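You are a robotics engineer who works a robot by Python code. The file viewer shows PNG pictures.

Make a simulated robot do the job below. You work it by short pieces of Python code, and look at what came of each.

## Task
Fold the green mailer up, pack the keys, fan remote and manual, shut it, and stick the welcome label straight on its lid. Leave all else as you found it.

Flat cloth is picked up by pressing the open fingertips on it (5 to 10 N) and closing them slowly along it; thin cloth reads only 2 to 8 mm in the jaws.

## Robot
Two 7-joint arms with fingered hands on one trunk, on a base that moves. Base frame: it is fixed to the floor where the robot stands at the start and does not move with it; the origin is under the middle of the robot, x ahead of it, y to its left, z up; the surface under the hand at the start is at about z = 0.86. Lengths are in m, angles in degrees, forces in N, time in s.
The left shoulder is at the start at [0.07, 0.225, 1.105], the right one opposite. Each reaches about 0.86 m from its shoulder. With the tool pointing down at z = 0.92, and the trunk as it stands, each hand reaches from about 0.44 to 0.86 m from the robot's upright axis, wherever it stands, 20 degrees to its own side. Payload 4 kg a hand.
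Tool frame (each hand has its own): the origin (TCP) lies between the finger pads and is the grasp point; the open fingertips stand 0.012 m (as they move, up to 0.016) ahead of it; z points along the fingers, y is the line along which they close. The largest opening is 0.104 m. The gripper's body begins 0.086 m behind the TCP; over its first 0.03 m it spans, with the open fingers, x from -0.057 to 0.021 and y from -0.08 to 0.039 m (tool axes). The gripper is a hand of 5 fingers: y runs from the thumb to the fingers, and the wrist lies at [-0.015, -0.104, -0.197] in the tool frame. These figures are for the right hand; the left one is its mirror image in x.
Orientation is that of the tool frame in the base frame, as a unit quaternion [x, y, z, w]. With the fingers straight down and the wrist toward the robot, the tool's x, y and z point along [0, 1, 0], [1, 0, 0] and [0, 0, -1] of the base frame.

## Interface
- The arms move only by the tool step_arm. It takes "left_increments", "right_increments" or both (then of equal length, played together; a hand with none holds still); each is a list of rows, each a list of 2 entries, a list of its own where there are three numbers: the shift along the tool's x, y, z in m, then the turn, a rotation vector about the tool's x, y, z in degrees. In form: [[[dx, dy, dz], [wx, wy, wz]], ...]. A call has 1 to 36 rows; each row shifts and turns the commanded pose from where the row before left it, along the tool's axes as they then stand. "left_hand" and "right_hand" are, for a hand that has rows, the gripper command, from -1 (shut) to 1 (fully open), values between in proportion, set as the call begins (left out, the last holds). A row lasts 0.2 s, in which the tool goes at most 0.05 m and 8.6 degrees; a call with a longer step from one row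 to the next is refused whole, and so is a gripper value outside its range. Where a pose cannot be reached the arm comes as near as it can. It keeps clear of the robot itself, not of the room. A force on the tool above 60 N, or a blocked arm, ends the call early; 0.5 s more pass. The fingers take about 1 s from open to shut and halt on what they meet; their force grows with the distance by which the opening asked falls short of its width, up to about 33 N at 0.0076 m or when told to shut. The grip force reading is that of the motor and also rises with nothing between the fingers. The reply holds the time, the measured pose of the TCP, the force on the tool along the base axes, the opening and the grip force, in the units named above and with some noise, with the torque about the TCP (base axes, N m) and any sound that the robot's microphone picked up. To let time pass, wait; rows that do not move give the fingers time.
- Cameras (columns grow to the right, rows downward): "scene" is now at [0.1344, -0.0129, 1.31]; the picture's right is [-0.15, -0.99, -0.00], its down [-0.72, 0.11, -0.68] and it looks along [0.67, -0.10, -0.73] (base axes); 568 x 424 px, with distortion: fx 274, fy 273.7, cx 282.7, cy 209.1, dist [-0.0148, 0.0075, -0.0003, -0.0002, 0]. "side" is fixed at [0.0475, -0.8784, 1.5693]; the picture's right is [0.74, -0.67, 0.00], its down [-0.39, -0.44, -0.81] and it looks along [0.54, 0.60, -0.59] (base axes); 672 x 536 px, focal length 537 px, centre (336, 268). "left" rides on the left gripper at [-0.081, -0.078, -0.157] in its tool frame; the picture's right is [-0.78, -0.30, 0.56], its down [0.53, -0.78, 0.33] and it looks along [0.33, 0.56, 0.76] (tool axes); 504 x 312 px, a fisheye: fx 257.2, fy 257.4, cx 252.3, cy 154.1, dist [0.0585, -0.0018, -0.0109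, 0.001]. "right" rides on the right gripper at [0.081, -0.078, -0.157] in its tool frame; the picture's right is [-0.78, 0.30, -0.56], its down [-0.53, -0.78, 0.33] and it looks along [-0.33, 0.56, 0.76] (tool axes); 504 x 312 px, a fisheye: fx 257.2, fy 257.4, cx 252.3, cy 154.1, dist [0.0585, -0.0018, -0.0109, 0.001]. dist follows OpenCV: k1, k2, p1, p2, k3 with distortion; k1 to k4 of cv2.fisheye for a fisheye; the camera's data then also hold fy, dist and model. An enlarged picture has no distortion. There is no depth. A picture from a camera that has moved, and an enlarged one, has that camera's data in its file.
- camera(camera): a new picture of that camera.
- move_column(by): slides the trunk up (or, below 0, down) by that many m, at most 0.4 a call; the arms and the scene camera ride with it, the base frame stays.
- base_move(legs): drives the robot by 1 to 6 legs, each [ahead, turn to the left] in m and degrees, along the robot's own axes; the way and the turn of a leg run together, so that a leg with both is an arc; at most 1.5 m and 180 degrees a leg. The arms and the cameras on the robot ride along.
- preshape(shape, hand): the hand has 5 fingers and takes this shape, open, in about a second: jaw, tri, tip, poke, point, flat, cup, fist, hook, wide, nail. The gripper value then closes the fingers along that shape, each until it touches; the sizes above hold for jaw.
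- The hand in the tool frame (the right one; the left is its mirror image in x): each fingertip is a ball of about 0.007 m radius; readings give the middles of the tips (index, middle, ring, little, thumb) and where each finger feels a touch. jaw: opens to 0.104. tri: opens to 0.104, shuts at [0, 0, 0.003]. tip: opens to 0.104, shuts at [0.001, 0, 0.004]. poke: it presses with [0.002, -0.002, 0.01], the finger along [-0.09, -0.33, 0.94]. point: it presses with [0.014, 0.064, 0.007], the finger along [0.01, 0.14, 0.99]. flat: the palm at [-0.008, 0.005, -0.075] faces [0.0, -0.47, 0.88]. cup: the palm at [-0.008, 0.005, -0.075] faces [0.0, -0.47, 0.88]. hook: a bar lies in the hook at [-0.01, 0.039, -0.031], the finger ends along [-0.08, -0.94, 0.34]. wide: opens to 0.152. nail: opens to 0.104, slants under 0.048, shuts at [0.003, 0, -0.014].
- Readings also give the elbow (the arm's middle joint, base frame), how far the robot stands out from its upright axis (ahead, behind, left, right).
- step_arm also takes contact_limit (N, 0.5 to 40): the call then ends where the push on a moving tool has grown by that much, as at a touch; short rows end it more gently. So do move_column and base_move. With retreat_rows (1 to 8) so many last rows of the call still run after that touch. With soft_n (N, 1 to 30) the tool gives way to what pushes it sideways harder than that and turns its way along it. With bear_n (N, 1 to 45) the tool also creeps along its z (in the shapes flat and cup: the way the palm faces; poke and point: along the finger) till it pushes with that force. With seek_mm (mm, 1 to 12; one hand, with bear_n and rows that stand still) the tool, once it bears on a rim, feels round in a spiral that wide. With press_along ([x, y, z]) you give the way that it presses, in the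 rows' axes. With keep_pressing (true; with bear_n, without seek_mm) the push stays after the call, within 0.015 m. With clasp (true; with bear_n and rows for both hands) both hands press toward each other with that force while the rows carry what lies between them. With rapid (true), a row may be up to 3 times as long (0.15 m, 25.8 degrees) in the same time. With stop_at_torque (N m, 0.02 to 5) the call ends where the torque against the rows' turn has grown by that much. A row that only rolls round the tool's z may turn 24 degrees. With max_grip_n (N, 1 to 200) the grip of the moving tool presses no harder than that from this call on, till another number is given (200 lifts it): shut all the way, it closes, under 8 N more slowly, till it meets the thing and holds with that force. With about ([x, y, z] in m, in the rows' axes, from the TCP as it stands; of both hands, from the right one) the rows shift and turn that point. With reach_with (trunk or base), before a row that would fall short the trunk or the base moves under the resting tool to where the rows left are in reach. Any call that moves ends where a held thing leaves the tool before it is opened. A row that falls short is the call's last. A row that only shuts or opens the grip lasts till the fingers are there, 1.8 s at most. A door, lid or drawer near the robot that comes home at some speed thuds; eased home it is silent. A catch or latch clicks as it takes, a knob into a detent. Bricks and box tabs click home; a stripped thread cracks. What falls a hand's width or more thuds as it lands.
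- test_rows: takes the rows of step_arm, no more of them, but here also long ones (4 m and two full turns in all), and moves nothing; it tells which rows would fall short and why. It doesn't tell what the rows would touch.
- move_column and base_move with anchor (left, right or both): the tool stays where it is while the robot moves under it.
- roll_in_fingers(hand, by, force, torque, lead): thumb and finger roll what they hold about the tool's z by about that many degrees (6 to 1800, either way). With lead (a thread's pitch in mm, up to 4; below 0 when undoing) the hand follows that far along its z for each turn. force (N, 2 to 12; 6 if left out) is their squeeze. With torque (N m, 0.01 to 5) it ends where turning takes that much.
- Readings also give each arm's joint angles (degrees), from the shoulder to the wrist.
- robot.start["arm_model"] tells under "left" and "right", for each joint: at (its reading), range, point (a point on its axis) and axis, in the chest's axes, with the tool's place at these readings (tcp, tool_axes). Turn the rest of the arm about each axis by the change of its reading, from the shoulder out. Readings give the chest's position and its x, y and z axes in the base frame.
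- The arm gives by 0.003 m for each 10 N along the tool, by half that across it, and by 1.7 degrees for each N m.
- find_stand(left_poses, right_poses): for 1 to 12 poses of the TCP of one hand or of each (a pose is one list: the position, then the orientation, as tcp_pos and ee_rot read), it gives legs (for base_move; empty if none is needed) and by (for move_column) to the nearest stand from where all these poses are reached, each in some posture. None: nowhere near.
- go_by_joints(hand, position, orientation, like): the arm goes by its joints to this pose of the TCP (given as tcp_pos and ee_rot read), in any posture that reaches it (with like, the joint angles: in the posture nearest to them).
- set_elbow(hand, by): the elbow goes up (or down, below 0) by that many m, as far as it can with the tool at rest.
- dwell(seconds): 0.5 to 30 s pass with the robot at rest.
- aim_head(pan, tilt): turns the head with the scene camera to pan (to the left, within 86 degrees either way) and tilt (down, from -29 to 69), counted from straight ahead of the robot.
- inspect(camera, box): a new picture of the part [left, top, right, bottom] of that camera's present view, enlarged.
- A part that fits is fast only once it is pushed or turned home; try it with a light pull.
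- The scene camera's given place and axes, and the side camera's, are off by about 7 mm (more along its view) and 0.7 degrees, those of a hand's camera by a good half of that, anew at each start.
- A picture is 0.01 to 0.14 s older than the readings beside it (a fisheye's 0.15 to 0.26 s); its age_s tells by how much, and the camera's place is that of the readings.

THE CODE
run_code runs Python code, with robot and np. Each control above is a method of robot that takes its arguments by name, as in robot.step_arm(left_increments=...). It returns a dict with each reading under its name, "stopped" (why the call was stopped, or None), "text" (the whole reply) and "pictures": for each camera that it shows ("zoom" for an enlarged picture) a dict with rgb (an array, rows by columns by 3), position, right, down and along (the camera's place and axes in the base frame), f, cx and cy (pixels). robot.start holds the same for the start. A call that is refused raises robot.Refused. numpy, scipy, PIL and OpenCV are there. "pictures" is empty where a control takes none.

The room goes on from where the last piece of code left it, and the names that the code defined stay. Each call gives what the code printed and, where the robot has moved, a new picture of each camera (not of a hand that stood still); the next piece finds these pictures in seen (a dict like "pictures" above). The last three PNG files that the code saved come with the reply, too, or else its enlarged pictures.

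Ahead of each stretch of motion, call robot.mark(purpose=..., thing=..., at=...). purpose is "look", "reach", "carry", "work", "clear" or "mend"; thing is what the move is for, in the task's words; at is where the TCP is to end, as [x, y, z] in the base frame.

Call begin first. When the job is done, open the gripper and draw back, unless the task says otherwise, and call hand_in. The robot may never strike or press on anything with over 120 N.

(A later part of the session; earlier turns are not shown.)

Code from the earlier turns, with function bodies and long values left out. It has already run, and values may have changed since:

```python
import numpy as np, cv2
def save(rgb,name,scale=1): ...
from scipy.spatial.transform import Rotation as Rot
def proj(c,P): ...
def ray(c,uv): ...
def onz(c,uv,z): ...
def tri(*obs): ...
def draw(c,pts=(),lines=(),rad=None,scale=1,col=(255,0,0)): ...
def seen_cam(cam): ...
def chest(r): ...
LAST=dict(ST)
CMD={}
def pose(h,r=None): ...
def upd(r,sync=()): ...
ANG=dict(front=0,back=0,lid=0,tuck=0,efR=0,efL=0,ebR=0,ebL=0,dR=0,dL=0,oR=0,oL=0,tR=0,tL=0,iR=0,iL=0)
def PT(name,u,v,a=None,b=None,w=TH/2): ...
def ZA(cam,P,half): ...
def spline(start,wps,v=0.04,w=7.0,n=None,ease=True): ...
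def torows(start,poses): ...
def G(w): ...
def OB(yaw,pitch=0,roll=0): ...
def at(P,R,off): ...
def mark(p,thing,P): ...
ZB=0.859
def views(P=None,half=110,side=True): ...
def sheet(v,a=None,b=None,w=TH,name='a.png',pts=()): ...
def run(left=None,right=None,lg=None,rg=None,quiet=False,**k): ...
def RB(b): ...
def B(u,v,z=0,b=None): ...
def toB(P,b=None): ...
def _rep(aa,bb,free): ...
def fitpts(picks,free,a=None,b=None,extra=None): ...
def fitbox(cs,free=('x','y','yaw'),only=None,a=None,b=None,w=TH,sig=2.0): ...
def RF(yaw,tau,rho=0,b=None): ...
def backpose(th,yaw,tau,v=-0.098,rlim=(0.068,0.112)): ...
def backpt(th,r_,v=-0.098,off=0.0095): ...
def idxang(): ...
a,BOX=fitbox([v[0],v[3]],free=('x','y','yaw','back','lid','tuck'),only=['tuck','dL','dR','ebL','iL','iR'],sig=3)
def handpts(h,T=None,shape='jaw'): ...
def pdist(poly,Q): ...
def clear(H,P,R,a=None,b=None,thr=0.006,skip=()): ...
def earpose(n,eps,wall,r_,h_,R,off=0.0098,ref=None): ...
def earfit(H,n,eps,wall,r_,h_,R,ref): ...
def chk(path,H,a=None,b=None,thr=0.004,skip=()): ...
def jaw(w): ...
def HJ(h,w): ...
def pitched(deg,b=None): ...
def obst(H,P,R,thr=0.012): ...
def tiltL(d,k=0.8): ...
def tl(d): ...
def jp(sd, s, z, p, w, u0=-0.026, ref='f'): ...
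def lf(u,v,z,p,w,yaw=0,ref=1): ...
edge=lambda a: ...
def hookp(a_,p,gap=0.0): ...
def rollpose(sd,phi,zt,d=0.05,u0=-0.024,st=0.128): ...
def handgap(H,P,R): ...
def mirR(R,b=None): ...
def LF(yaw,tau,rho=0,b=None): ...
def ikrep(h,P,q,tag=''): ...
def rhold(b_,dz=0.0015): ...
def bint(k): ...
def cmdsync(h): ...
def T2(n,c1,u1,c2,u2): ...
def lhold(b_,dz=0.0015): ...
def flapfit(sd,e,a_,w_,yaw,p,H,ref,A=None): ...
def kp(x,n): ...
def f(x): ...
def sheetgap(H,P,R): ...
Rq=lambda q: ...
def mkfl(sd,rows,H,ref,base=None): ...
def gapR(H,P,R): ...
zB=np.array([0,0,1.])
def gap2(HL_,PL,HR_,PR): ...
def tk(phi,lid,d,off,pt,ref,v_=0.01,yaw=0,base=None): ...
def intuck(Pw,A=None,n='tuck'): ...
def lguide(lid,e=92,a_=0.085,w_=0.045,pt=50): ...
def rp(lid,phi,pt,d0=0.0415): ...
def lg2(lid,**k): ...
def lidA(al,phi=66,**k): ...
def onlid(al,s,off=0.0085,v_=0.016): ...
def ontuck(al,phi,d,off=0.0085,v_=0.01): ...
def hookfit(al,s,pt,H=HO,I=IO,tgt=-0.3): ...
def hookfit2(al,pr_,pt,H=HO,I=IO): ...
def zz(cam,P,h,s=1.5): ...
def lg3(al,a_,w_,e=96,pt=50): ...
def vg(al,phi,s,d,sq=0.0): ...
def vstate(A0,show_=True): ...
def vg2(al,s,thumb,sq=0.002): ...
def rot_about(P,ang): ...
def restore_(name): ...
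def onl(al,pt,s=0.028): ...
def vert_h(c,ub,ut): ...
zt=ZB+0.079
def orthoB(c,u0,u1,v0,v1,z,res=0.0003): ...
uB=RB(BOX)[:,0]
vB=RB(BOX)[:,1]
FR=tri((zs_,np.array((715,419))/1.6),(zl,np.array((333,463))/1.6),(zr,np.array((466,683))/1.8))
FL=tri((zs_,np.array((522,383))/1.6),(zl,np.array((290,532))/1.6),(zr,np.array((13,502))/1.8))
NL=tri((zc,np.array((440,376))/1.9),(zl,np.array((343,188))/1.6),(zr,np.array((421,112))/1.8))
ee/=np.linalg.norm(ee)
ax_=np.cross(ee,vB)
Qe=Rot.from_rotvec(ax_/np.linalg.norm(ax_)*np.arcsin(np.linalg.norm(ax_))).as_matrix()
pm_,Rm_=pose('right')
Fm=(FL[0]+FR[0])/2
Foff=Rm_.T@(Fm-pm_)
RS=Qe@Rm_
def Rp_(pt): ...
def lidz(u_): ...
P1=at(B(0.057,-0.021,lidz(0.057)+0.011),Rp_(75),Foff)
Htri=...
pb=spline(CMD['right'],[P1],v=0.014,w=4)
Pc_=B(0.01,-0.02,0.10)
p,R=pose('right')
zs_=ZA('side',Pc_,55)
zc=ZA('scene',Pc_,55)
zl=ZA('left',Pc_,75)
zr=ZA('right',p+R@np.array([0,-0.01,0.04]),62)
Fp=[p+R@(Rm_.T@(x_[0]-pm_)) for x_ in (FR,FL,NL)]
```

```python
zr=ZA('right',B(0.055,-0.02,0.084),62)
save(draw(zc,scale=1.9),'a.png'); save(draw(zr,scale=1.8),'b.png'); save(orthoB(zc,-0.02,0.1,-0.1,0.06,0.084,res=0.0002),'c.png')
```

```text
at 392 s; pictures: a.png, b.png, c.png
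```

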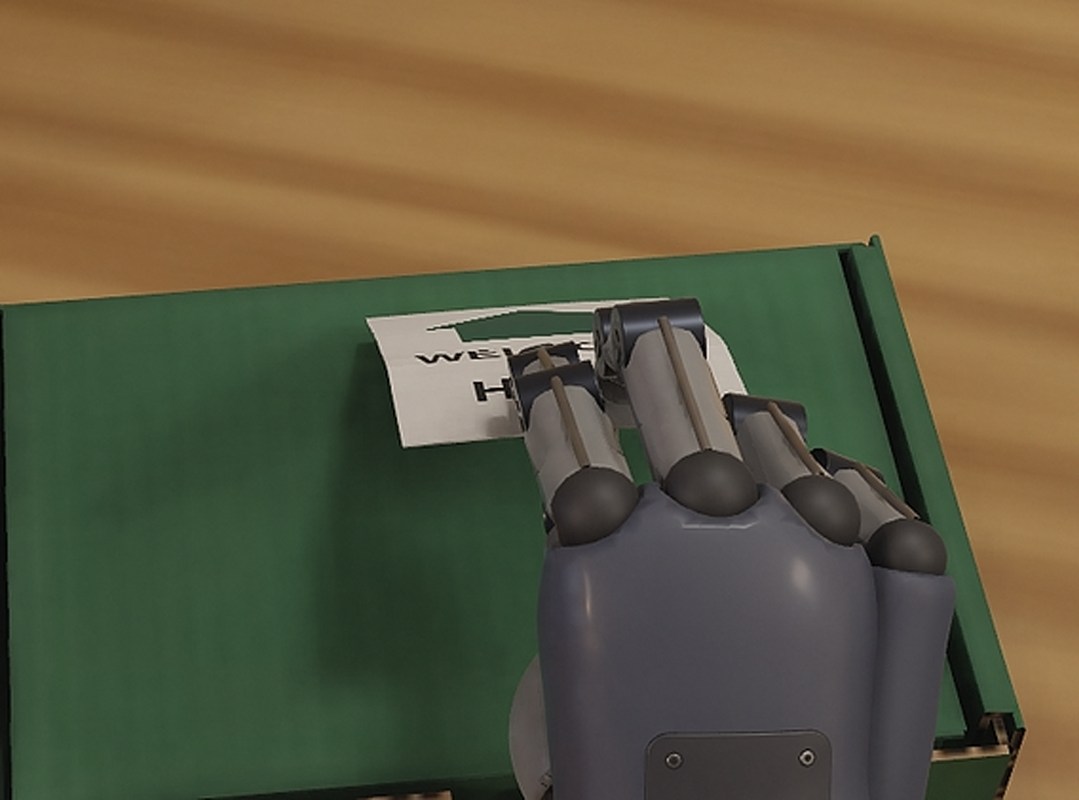

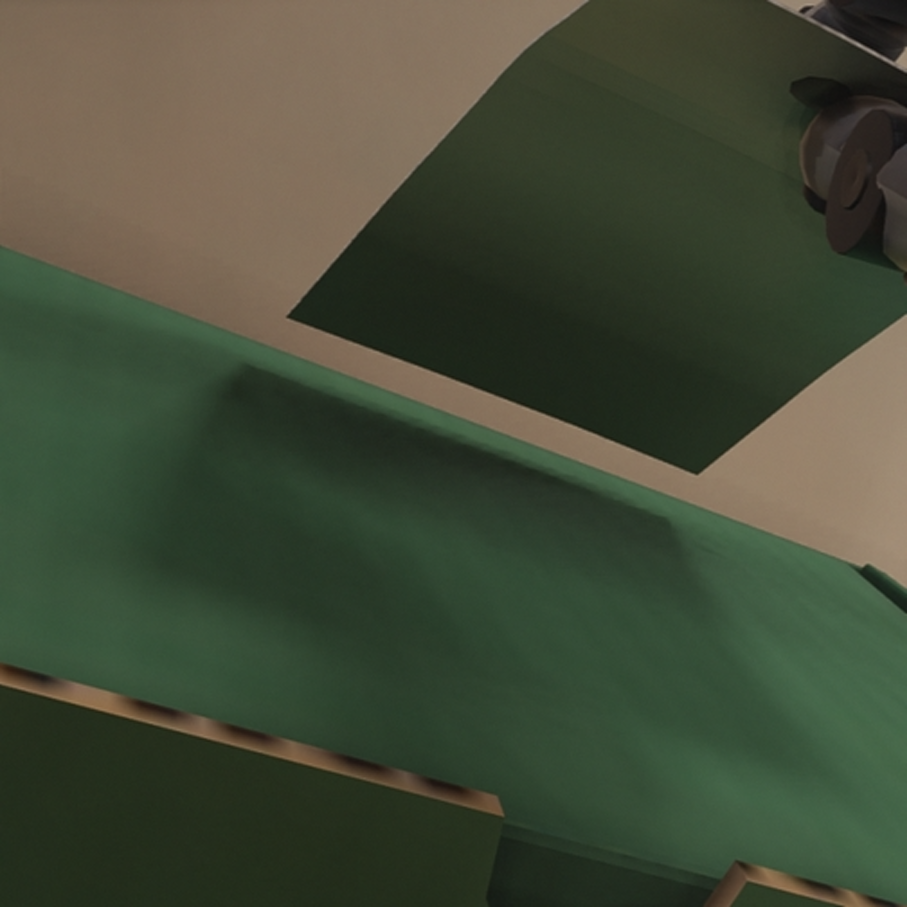

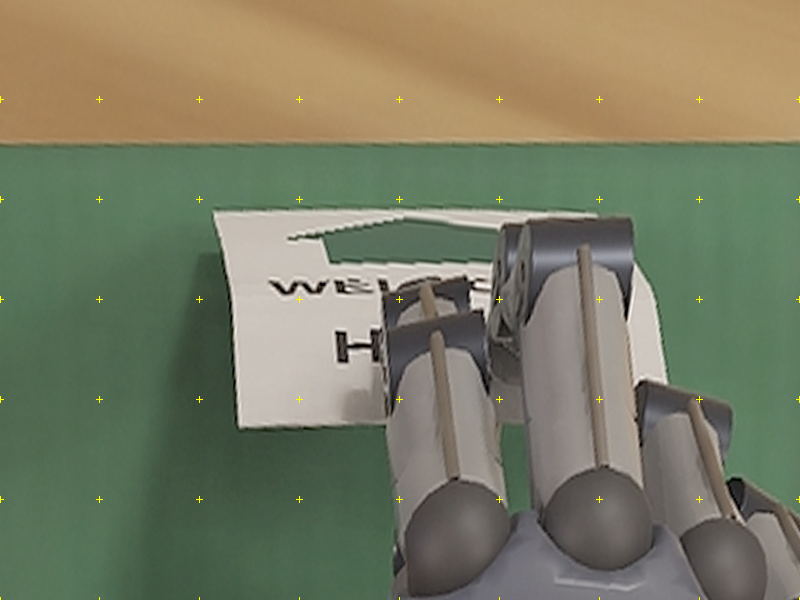

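```python
p,R=pose('right')
def onv(c,uv,v_):
    o,d=ray(c,uv); return o+d*((B(0,v_,0)-o)@vB)/(d@vB)
tv=toB(p+R@np.array(LAST['right_fingertips'][4]))[1]
TU=[]
for n_,uv in (('nail under',(418,266)),('IP under',(497,236)),('link under',(560,200)),('MCP under',(628,178)),('meta under',(700,105)),('tip c',(412,238))):
    x_=onv(zl,np.array(uv)/1.6,tv); TU.append(R.T@(x_-p)); print(n_,np.round(toB(x_)-toB(p),4),np.round(TU[-1],4))
for pt in (70,65,60,56,52):
    print(pt,[np.round((Rp_(pt)@t_)@RB(BOX),4)[[0,2]].tolist() for t_ in TU[:5]])
FR2=tri((zs_,np.array((805,440))/1.6),(zr,np.array((697,474))/1.8)); FL2=tri((zc,np.array((365,318))/1.9),(zr,np.array((287,317))/1.8))
print(np.round(toB(FR2[0]),4),FR2[1],np.round(toB(FL2[0]),4),FL2[1],'tcp',np.round(toB(p),4),'cmd',np.round(toB(CMD['right'][0]),4))
```

```text
nail under [ 0.0054  0.0006 -0.0144] [-0.     -0.0125  0.009 ]
IP under [-0.017   0.0006 -0.0199] [-0.0011 -0.0236 -0.0112]
link under [-0.0357  0.0006 -0.0214] [-0.0018 -0.03   -0.0288]
MCP under [-0.0525  0.0006 -0.0265] [-0.0027 -0.0394 -0.0437]
meta under [-0.0759  0.0006 -0.0214] [-0.0032 -0.0405 -0.0676]
tip c [ 0.0022  0.0006 -0.0071] [ 0.0003 -0.0063  0.0039]
70 [[0.0041, -0.0148], [-0.0186, -0.0184], [-0.0374, -0.0183], [-0.0546, -0.022], [-0.0775, -0.0149]]
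65 [[0.0028, -0.0151], [-0.0202, -0.0167], [-0.0388, -0.015], [-0.0563, -0.0172], [-0.0785, -0.0081]]
60 [[0.0015, -0.0153], [-0.0215, -0.0149], [-0.04, -0.0115], [-0.0576, -0.0122], [-0.0789, -0.0012]]
56 [[0.0004, -0.0154], [-0.0225, -0.0133], [-0.0407, -0.0087], [-0.0583, -0.0081], [-0.0788, 0.0043]]
52 [[-0.0007, -0.0154], [-0.0234, -0.0117], [-0.0412, -0.0059], [-0.0587, -0.0041], [-0.0783, 0.0098]]
[ 0.0569 -0.0576  0.0832] [0.0009, 0.0009] [0.0589 0.0176 0.0824] [0.0004, 0.0004] tcp [-0.028  -0.0225  0.1434] cmd [-0.0281 -0.0225  0.1454]
at 392 s; pictures: none, as the robot has not moved
```

```python
wps=[(B(-0.028,-0.0225,0.139),Rp_(75)),(B(-0.0345,-0.0225,0.124),Rp_(72)),(B(-0.0395,-0.0225,0.112),Rp_(68)),(B(-0.042,-0.0225,0.103),Rp_(64)),(B(-0.043,-0.0225,0.0975),Rp_(60))]
pb=spline(CMD['right'],wps,v=0.007,w=3); print(len(pb))
r=run(right=pb); print(r.get('heard'))
Pc_=B(0.0,-0.02,0.085); p,R=pose('right')
zs_=ZA('side',Pc_,55); zc=ZA('scene',Pc_,55); zl=ZA('left',Pc_,75)
save(draw(zs_,scale=1.4),'a.png'); save(draw(zl,scale=1.6),'b.png'); save(orthoB(zc,-0.09,0.1,-0.11,0.07,0.079,res=0.00022),'c.png')
```

```text
10
right err mm [-0.4  1.  -1.4] deg 0.4 box [-0.043  -0.0214  0.0961]
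t 394.2 stopped: None
   right_tcp_pos: [0.4923, 0.0979, 0.9551]
   right_ee_rot: [0.515, 0.699, 0.413, 0.276]
   right_wrist_force: [0.0, -0.3, -0.6]
   right_moment: [0.02, -0.04, 0.0]
   right_gripper_width: 0.0
   right_grasp_force: 10.0
   right_fingertips: [[0.0087, 0.0043, 0.0029], [-0.0094, 0.006, 0.0044], [-0.0247, -0.0039, -0.0665], [-0.0368, -0.0059, -0.0713], [0.0003, -0.0055, 0.0025]]
   right_touch: [[0.0073, -0.0002, 0.0031], [-0.0097, 0.0004, 0.0039], -, -, [-0.0002, -0.0007, 0.0015]]
   right_joint angles: [8.2, 24.2, -57.5, 116.4, 107.8, 60.8, -94.9]
   right_elbow: [0.2244, -0.2918, 0.934]
   right joints allow a turn about the tool's z of: [70.0, -80.0]
None
at 394 s; pictures: scene, right, side, a.png, b.png, c.png
```

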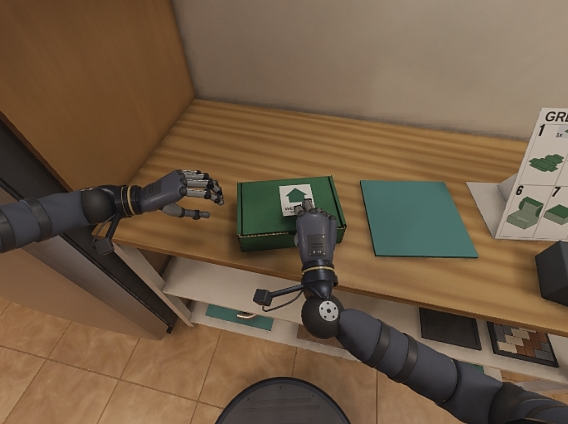

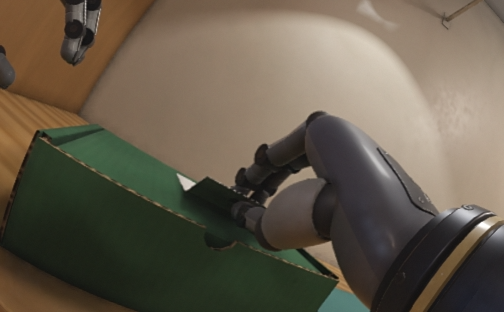

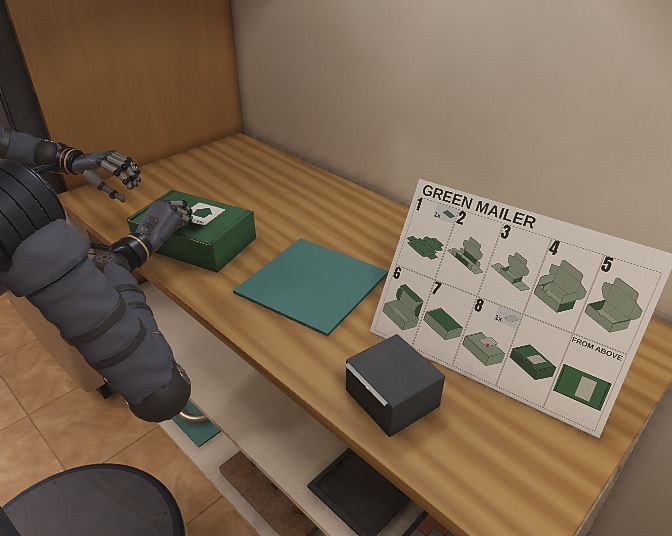

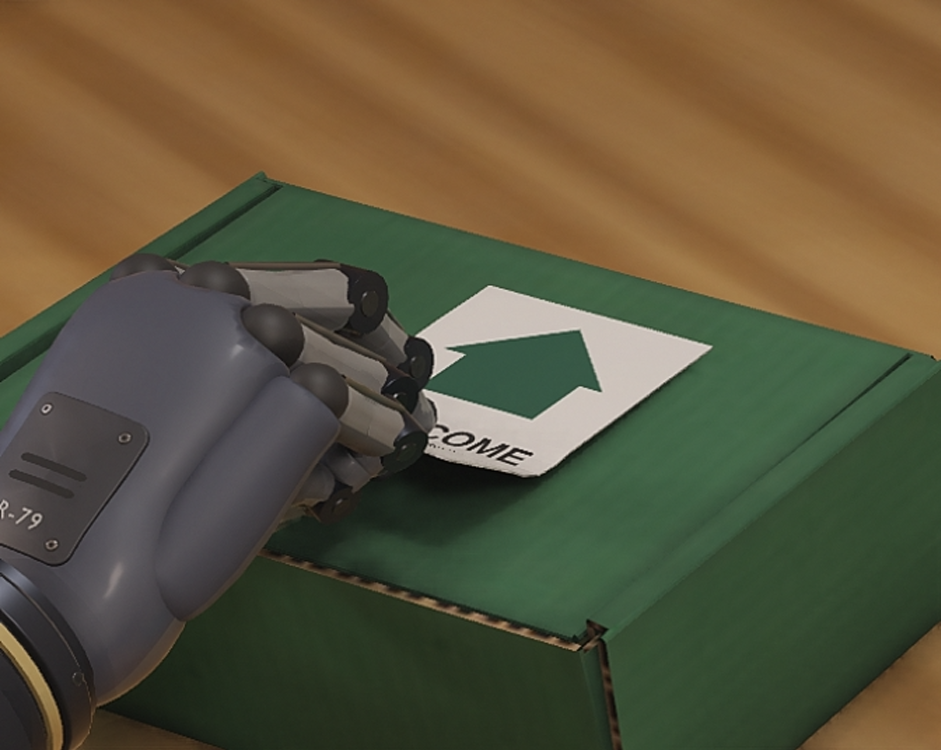

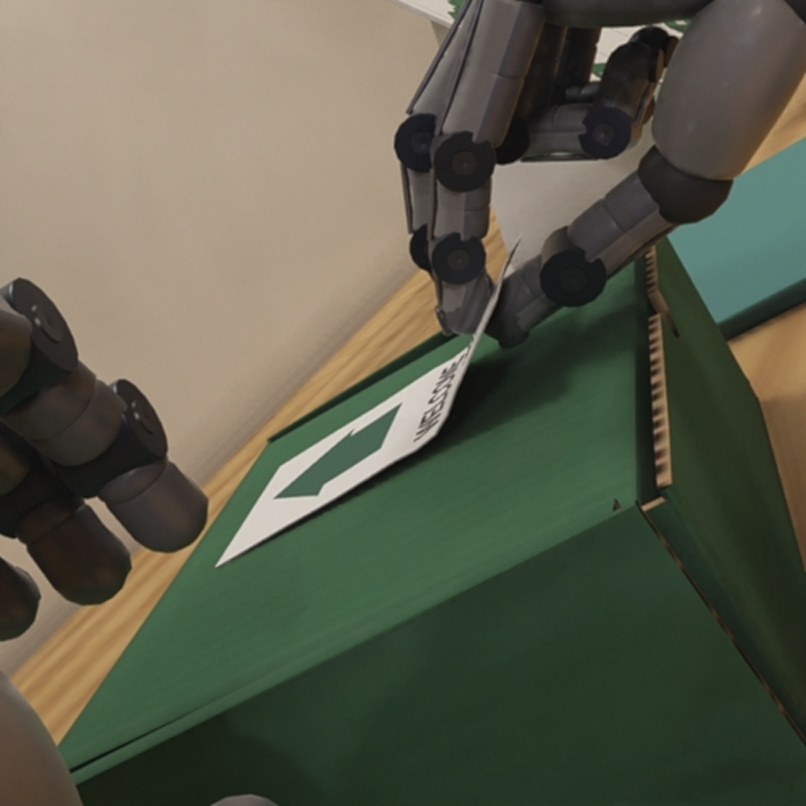

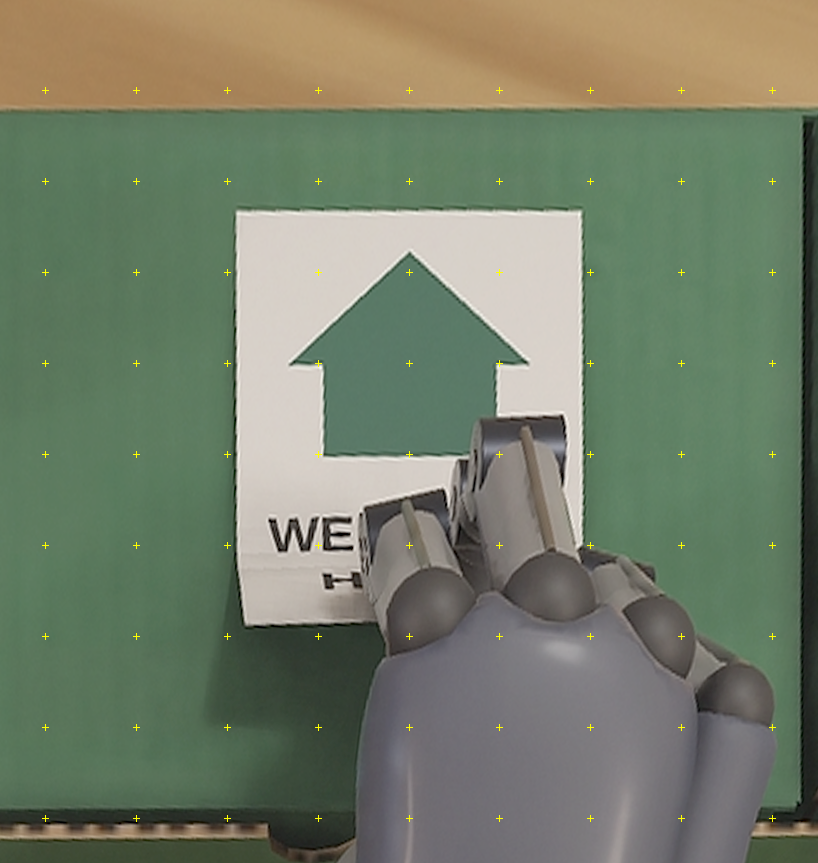

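```python
W3=0.036; HL3=HJ('left',W3); T3=jaw(W3)*np.array([-1,1,1]); print(np.round(T3,4))
RLp=OB(-90,1.0)
zt=lidz(0.03)+0.0115
hovL=(B(0.031,-0.0205,zt+0.006),RLp)
wl=[(B(0.0,0.12,0.122),OB(-85,34)),(B(0.026,0.025,0.118),OB(-89,10)),hovL]
pl=spline(CMD['left'],wl,v=0.035,w=7); chk(pl,HL3,thr=0.004,skip=('tuck','dL','dR'))
HRt=handpts('right',np.array(LAST['right_fingertips']),'jaw')
print(len(pl),[gap2(HL3,q_,HRt,pose('right')) for q_ in pl[-5:]])
wipe=[(B(u_,-0.0205,lidz(u_)+0.011),RLp) for u_ in (0.031,0.0,-0.03,-0.048)]
print(robot.test_rows(left_increments=torows(CMD['left'],pl+wipe[:1]))['text'][:300])
q=np.array(LAST['left_joint angles']); ch=chest(LAST)
for P in wl+wipe: q=ikrep('left',P,q,' ')
```

```text
[[-0.006   0.025   0.0037]
 [ 0.011   0.025   0.004 ]
 [ 0.0273  0.026   0.    ]
 [ 0.0423  0.0263 -0.0144]
 [-0.     -0.026   0.0027]]
10 [('idx', 'idx', 58), ('idx', 'idx', 49), ('idx', 'idx', 46), ('idx', 'mid', 45), ('idx', 'mid', 48)]
every row is in reach
left fingertips at the last pose, as now bent (base frame): [[0.566, 0.098, 0.946], [0.582, 0.104, 0.946], [0.598, 0.11, 0.95], [0.612, 0.113, 0.962], [0.552, 0.152, 0.945]]
  [0.481 0.245 0.981] e 0.0 0.0 [ 74  51 -93  91 -22  38  89] elb [0.13 0.53 1.17] wr [0.41 0.43 1.09]
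  [0.54  0.166 0.977] e 0.0 0.0 [  89   28 -103   81  -51   40  127] elb [0.24 0.46 1.23] wr [0.5  0.3  1.15]
  [0.561 0.125 0.955] e 0.0 0.0 [  87   16 -102   71  -63   47  136] elb [0.28 0.4  1.22] wr [0.54 0.23 1.15]
  [0.561 0.125 0.948] e 0.0 0.0 [ 85  16 -98  71 -67  48 137] elb [0.28 0.4  1.2 ] wr [0.54 0.23 1.14]
  [0.532 0.114 0.948] e 0.0 0.0 [  86   19 -100   80  -70   45  144] elb [0.28 0.42 1.21] wr [0.51 0.22 1.14]
  [0.504 0.103 0.947] e 0.0 0.0 [  88   21 -104   88  -73   40  151] elb [0.27 0.43 1.22] wr [0.48 0.21 1.14]
  [0.487 0.097 0.947] e 0.0 0.0 [  90   21 -107   92  -74   37  155] elb [0.27 0.43 1.23] wr [0.46 0.2  1.14]
at 394 s; pictures: scene, side
```

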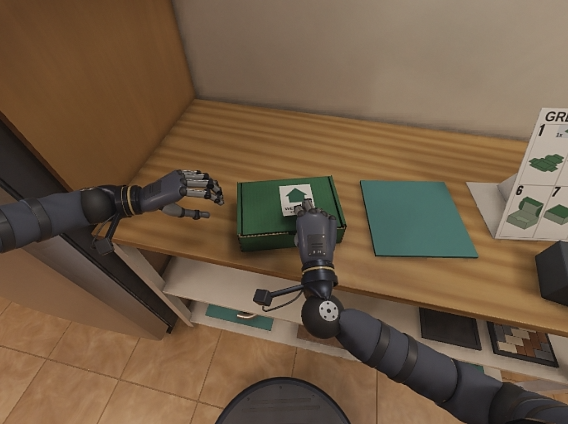

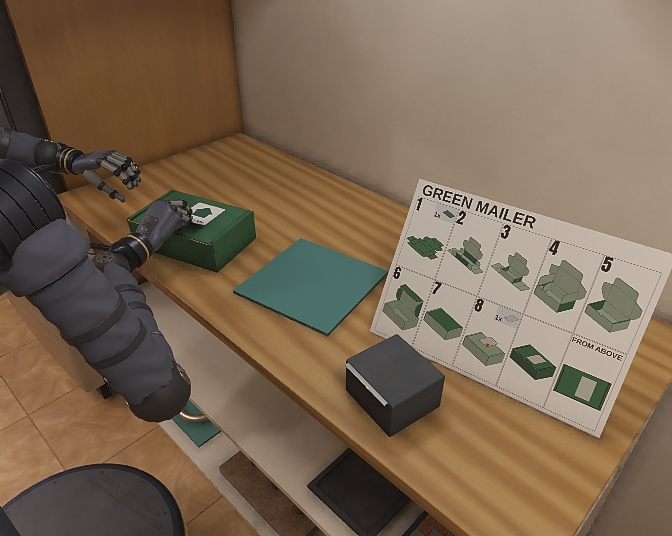

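```python
mark('reach','welcome label',wipe[0][0])
r=run(left=pl,lg=G(W3),quiet=True); print(LAST['left_wrist_force'],np.round(toB(pose('left')[0]),4))
mark('work','welcome label',wipe[0][0])
p,R=CMD['left']
r=run(left=[(p-0.005*zB,R),(p-0.008*zB,R),(p-0.008*zB,R),(p-0.008*zB,R)],bear_n=8,keep_pressing=True); print(r.get('heard'))
Pc_=B(0.0,-0.02,0.085)
zs_=ZA('side',Pc_,55); zc=ZA('scene',Pc_,55)
save(draw(zs_,scale=1.4),'a.png'); save(orthoB(zc,-0.09,0.1,-0.11,0.07,0.079,res=0.00022),'c.png')
```

```text
[0.0, 0.5, 0.1] [ 0.0319 -0.0219  0.0957]
left err mm [ 2.1 -1.2  3.2] deg 0.5 box [ 0.0325 -0.0224  0.0911]
t 398.0 stopped: None
   left_tcp_pos: [0.5631, 0.1243, 0.9501]
   left_ee_rot: [0.982, 0.186, 0.005, 0.009]
   left_wrist_force: [-0.1, 0.8, 8.2]
   left_mean force: [-0.36, 0.56, 10.45]
   left_still pressing with: 8
   left_moment: [0.23, 0.13, 0.0]
   left_gripper_width: 0.0362
   left_grasp_force: 0.0
   left_fingertips: [[-0.0059, 0.0251, 0.0045], [0.011, 0.0254, 0.0042], [0.028, 0.0256, -0.0006], [0.0422, 0.0273, -0.0117], [-0.0002, -0.0261, 0.0031]]
   left_touch: [-, -, -, -, [-0.0037, -0.0289, 0.0119]]
   left_joint angles: [104.4, 6.2, -134.4, 70.7, -14.6, 32.8, 110.9]
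   left_elbow: [0.2972, 0.3531, 1.3009]
   left joints allow a turn about the tool's z of: [50.0, -30.0]
None
at 398 s; pictures: scene, left, side, a.png, c.png
```

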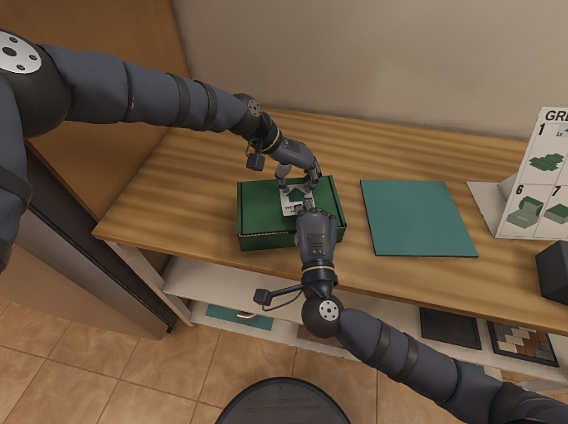

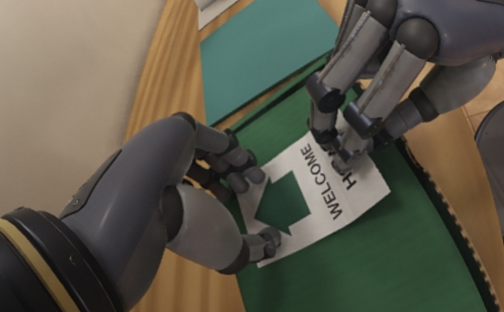

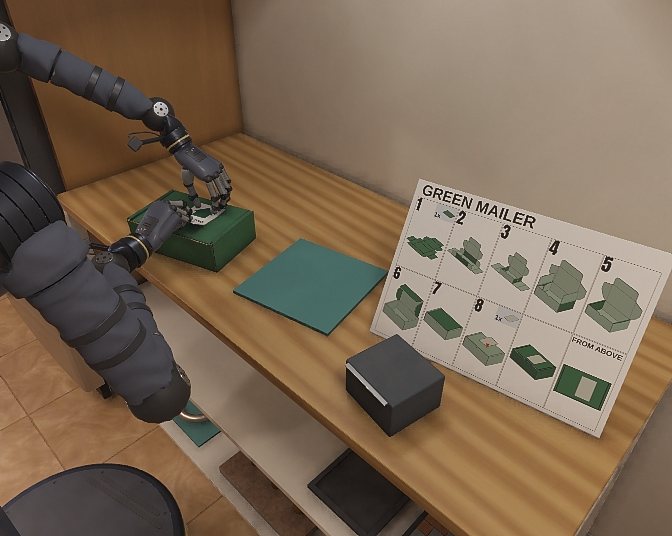

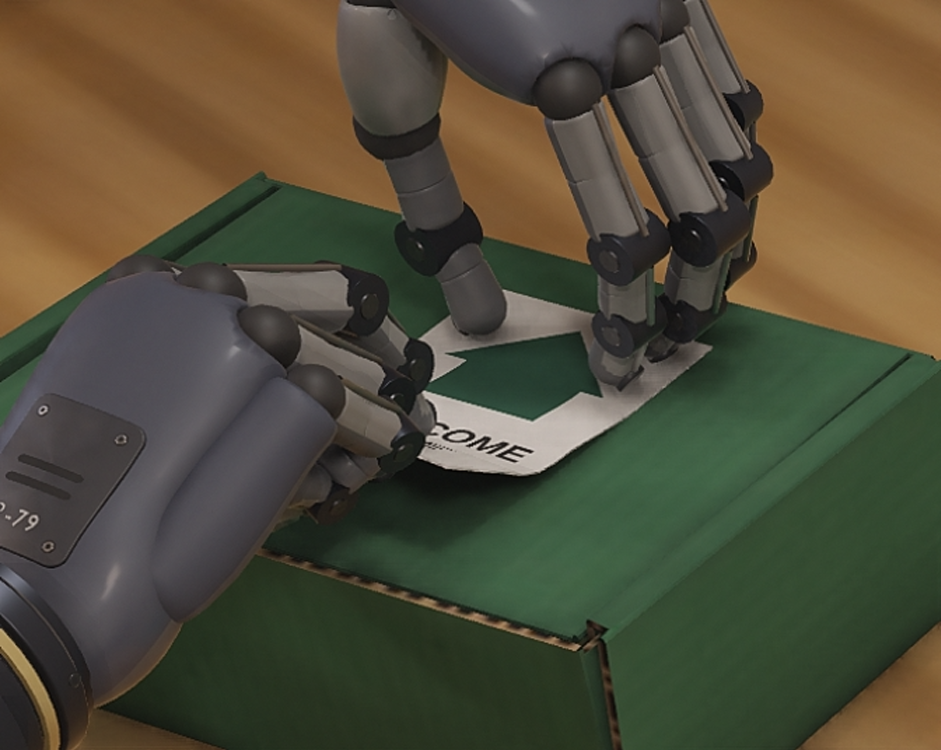

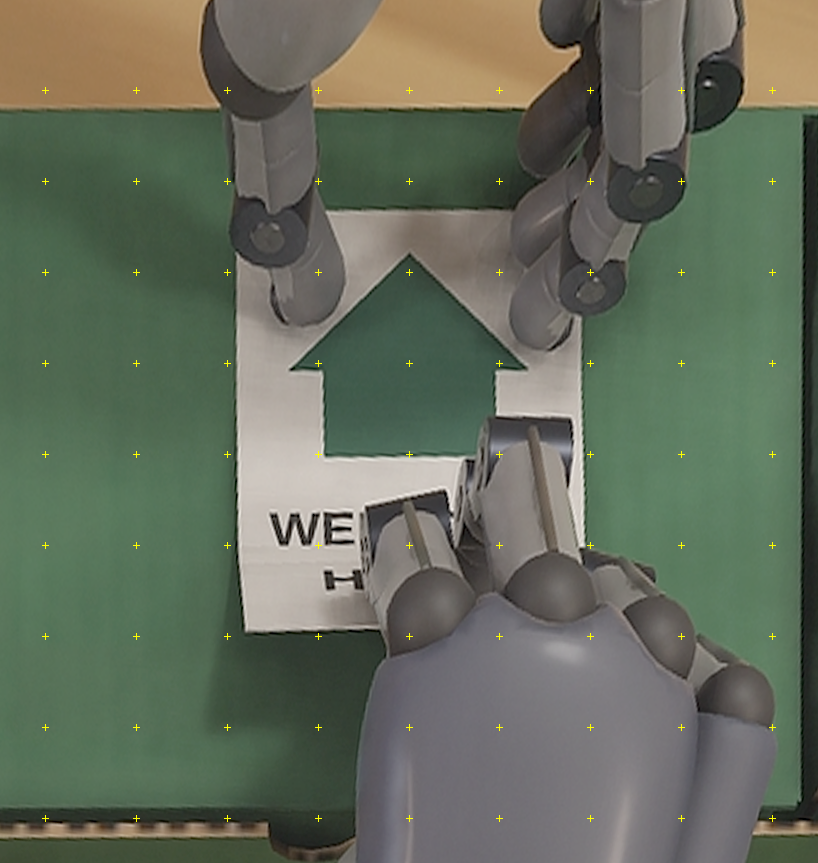

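```python
P=B(-0.02,-0.02,0.085)
from PIL import Image
a=zz('scene',P,45); b=zz('side',P,50)
Image.fromarray(a).save('a.png'); Image.fromarray(b).save('b.png')
c=np.asarray(seen_cam('right')['rgb']).astype(np.uint8); d=np.asarray(seen_cam('left')['rgb']).astype(np.uint8)
Image.fromarray(cv2.resize(np.vstack([c,d]),None,fx=1.8,fy=1.8,interpolation=cv2.INTER_CUBIC)).save('c.png')
```

```text
at 398 s; pictures: a.png, b.png, c.png
```

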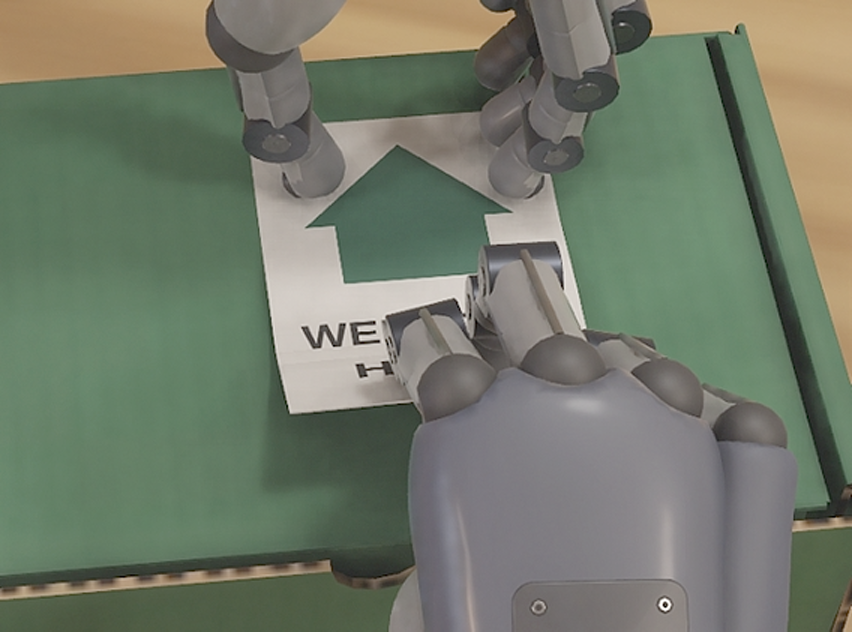

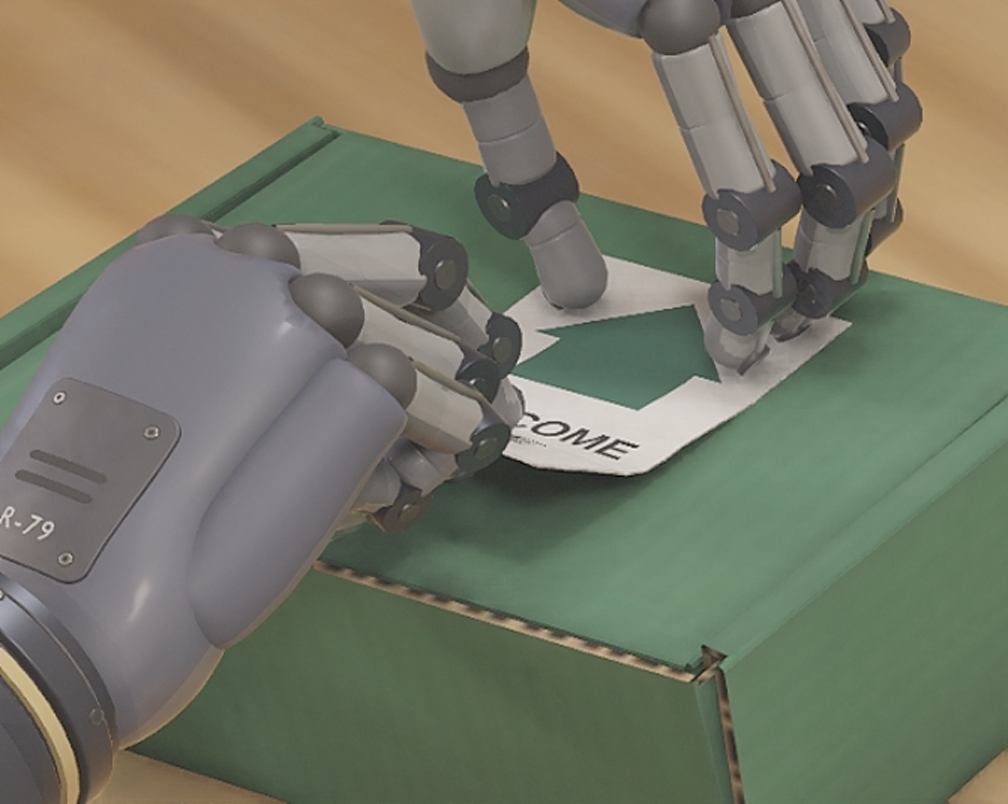

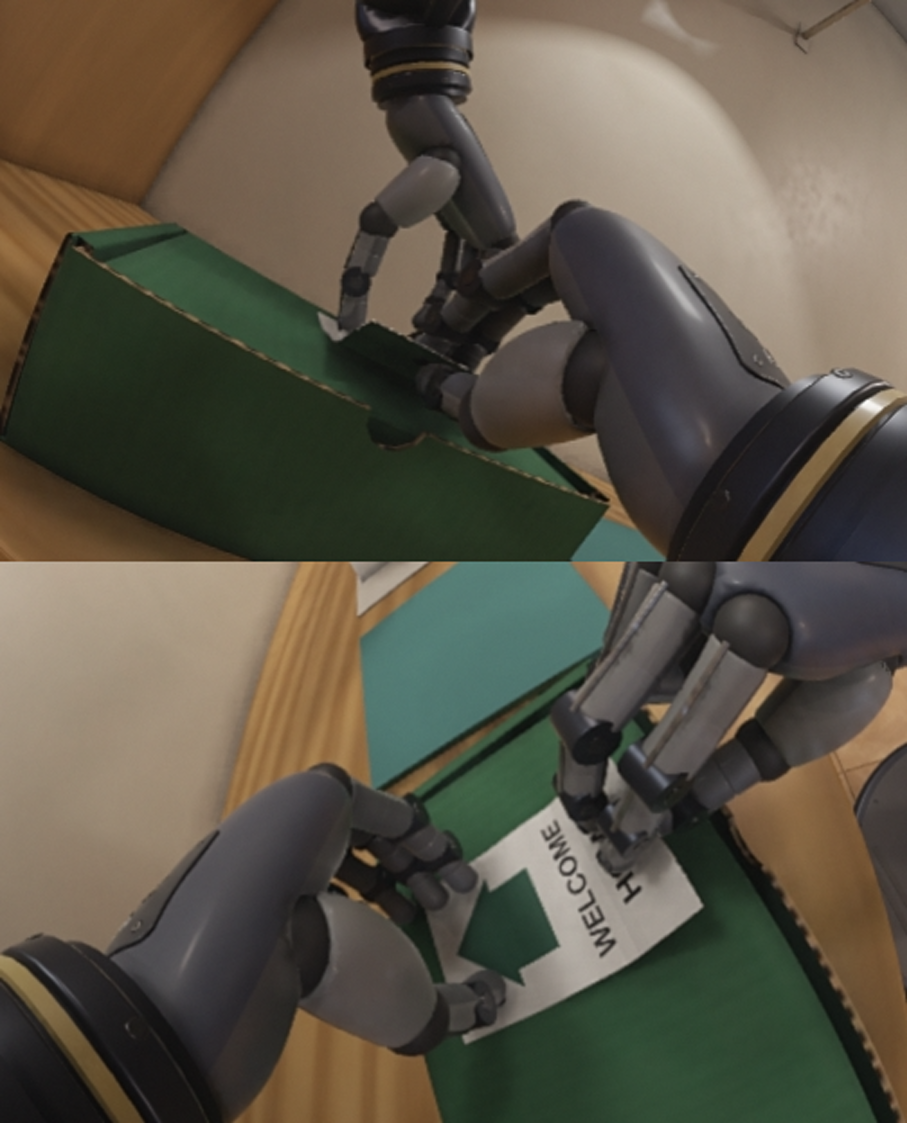

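```python
cmdsync('right')
p0,R0=CMD['right']; print(np.round(toB(p0),4))
ty=R0[:,1]
p1=p0+ty*0.006
pe=p1-uB*0.058
path=[(p0+ty*0.002,R0),(p0+ty*0.005,R0),(p1,R0)]+spline((p1,R0),[(pe,R0)],v=0.012)
print(len(path))
print(robot.test_rows(right_increments=torows(CMD['right'],path))['text'][:600])
mark('clear','welcome label',pe)
r=run(right=path,rg=G(0.013))
```

```text
right cmd-meas mm [ 1.  -0.4 -0.2] deg [-0.5 -0.5  1.2]
[-0.0436 -0.0225  0.0959]
10
every row is in reach
right fingertips at the last pose, as now bent (base frame): [[0.443, 0.086, 0.963], [0.45, 0.071, 0.963], [0.393, 0.034, 0.99], [0.392, 0.021, 0.99], [0.44, 0.077, 0.954]]
right err mm [-0.3 -0.4  1. ] deg 1.4 box [-0.099 -0.023  0.102]
t 400.8 stopped: None
   right_tcp_pos: [0.4407, 0.0762, 0.961]
   right_ee_rot: [0.516, 0.697, 0.413, 0.278]
   right_wrist_force: [0.9, -0.3, 0.6]
   right_moment: [0.02, -0.01, 0.01]
   right_gripper_width: 0.0139
   right_grasp_force: 0.0
   right_fingertips: [[0.0092, 0.0139, 0.0038], [-0.0083, 0.0139, 0.0042], [-0.0254, -0.0067, -0.0562], [-0.035, -0.0084, -0.0623], [0.0006, -0.0145, 0.0032]]
   right_joint angles: [1.6, 26.6, -60.3, 123.8, 102.4, 64.2, -96.5]
   right_elbow: [0.1944, -0.317, 0.9318]
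   right joints allow a turn about the tool's z of: [70.0, -80.0]
at 401 s; pictures: scene, right, side
```

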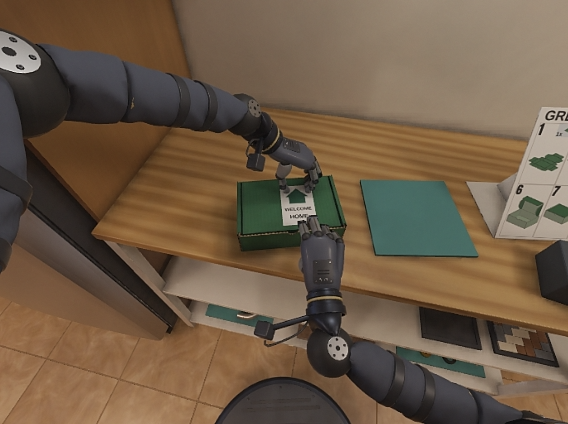

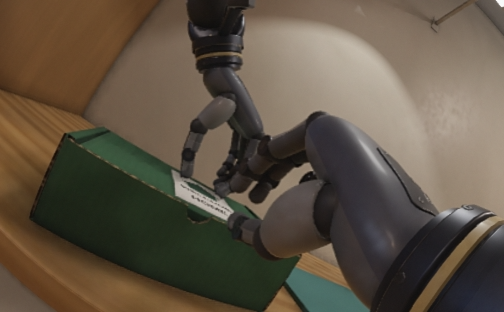

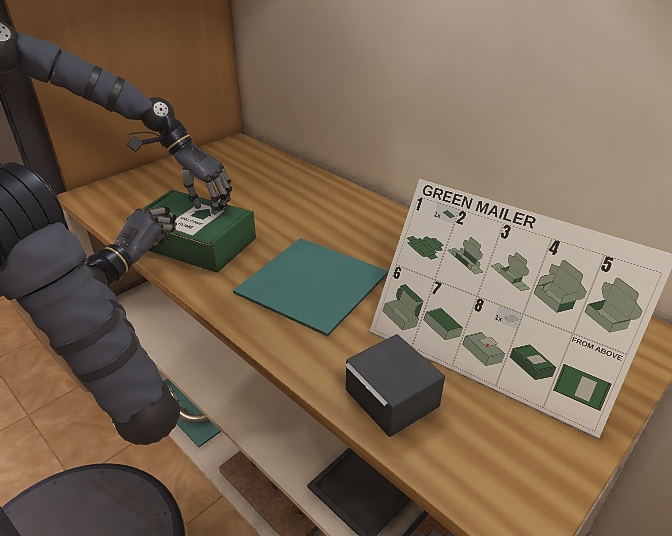

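```python
P=B(-0.01,-0.02,0.08)
a=zz('scene',P,45); b=zz('side',P,50)
Image.fromarray(a).save('a.png'); Image.fromarray(b).save('b.png')
z=robot.inspect(camera='side',box=[450,290,630,440])['pictures']['zoom']['rgb']; save(z,'c.png',1.3)
```

```text
at 401 s; pictures: a.png, b.png, c.png
```

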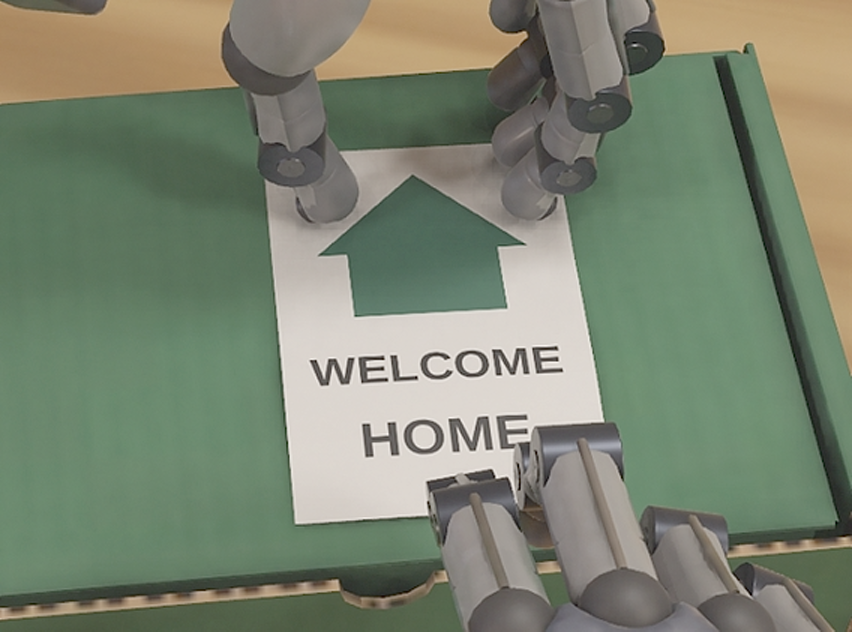

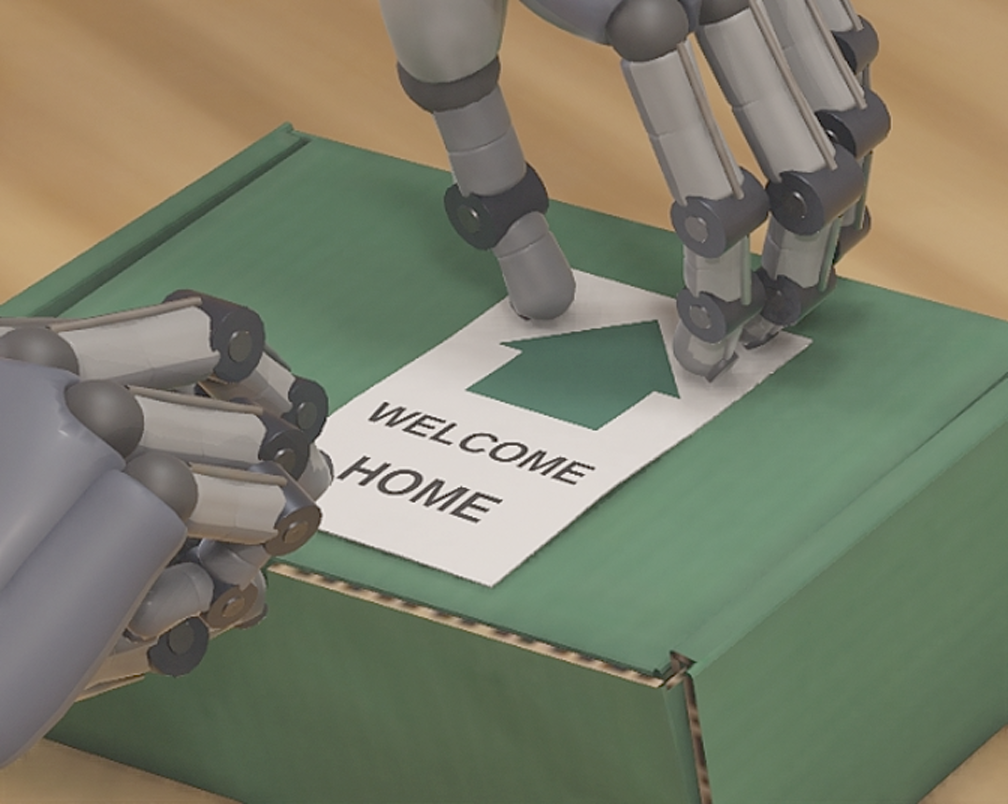

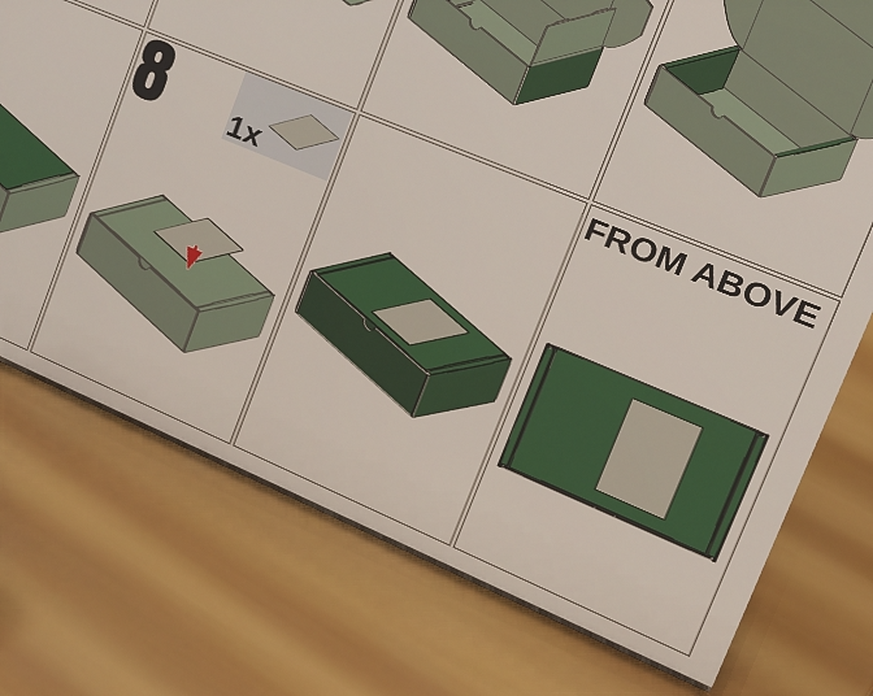

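```python
cmdsync('right')
p0,R0=CMD['right']; Rr=Rp_(60)
HRn=handpts('right',shape='tri')
wp=[(B(-0.107,-0.027,0.082),Rr),(B(-0.1065,-0.032,0.060),Rr),(B(-0.1035,-0.033,0.050),Rr)]
path=spline((p0,R0),wp,v=0.015)
print(len(path)); chk(path,HRn,thr=0.004)
t=robot.test_rows(right_increments=torows(CMD['right'],path))['text']; print(t)
Rl=OB(-90,-1.0)
print(gap2(HJ('left',0.036),(B(-0.05,-0.021,0.087),Rl),HRn,path[-1]))
print(np.round(toB(path[-1][0]+np.array(LAST['right_fingertips'])@Rr.T),4))
sheet(views(B(-0.04,0,0.06),80),ANG)
```

```text
right cmd-meas mm [ 0.3  0.7 -0.6] deg [-0.7 -0.1  0.6]
6
3 [-0.107 -0.031  0.065] {'front': ('idx', 2.9)}
4 [-0.105 -0.033  0.054] {'front': ('idx', 1.9)}
5 [-0.103 -0.033  0.05 ] {'front': ('idx', 0.8)}
every row is in reach
right fingertips at the last pose, as now bent (base frame): [[0.447, 0.078, 0.92], [0.453, 0.061, 0.919], [0.399, 0.025, 0.93], [0.397, 0.013, 0.931], [0.435, 0.066, 0.895]]
('th', 'idx', 26)
[[-0.0928 -0.0247  0.0605]
 [-0.0933 -0.0422  0.0595]
 [-0.1566 -0.0569  0.0713]
 [-0.1632 -0.0663  0.0725]
 [-0.108  -0.0316  0.0359]]
at 401 s; pictures: scene, side, a.png
```

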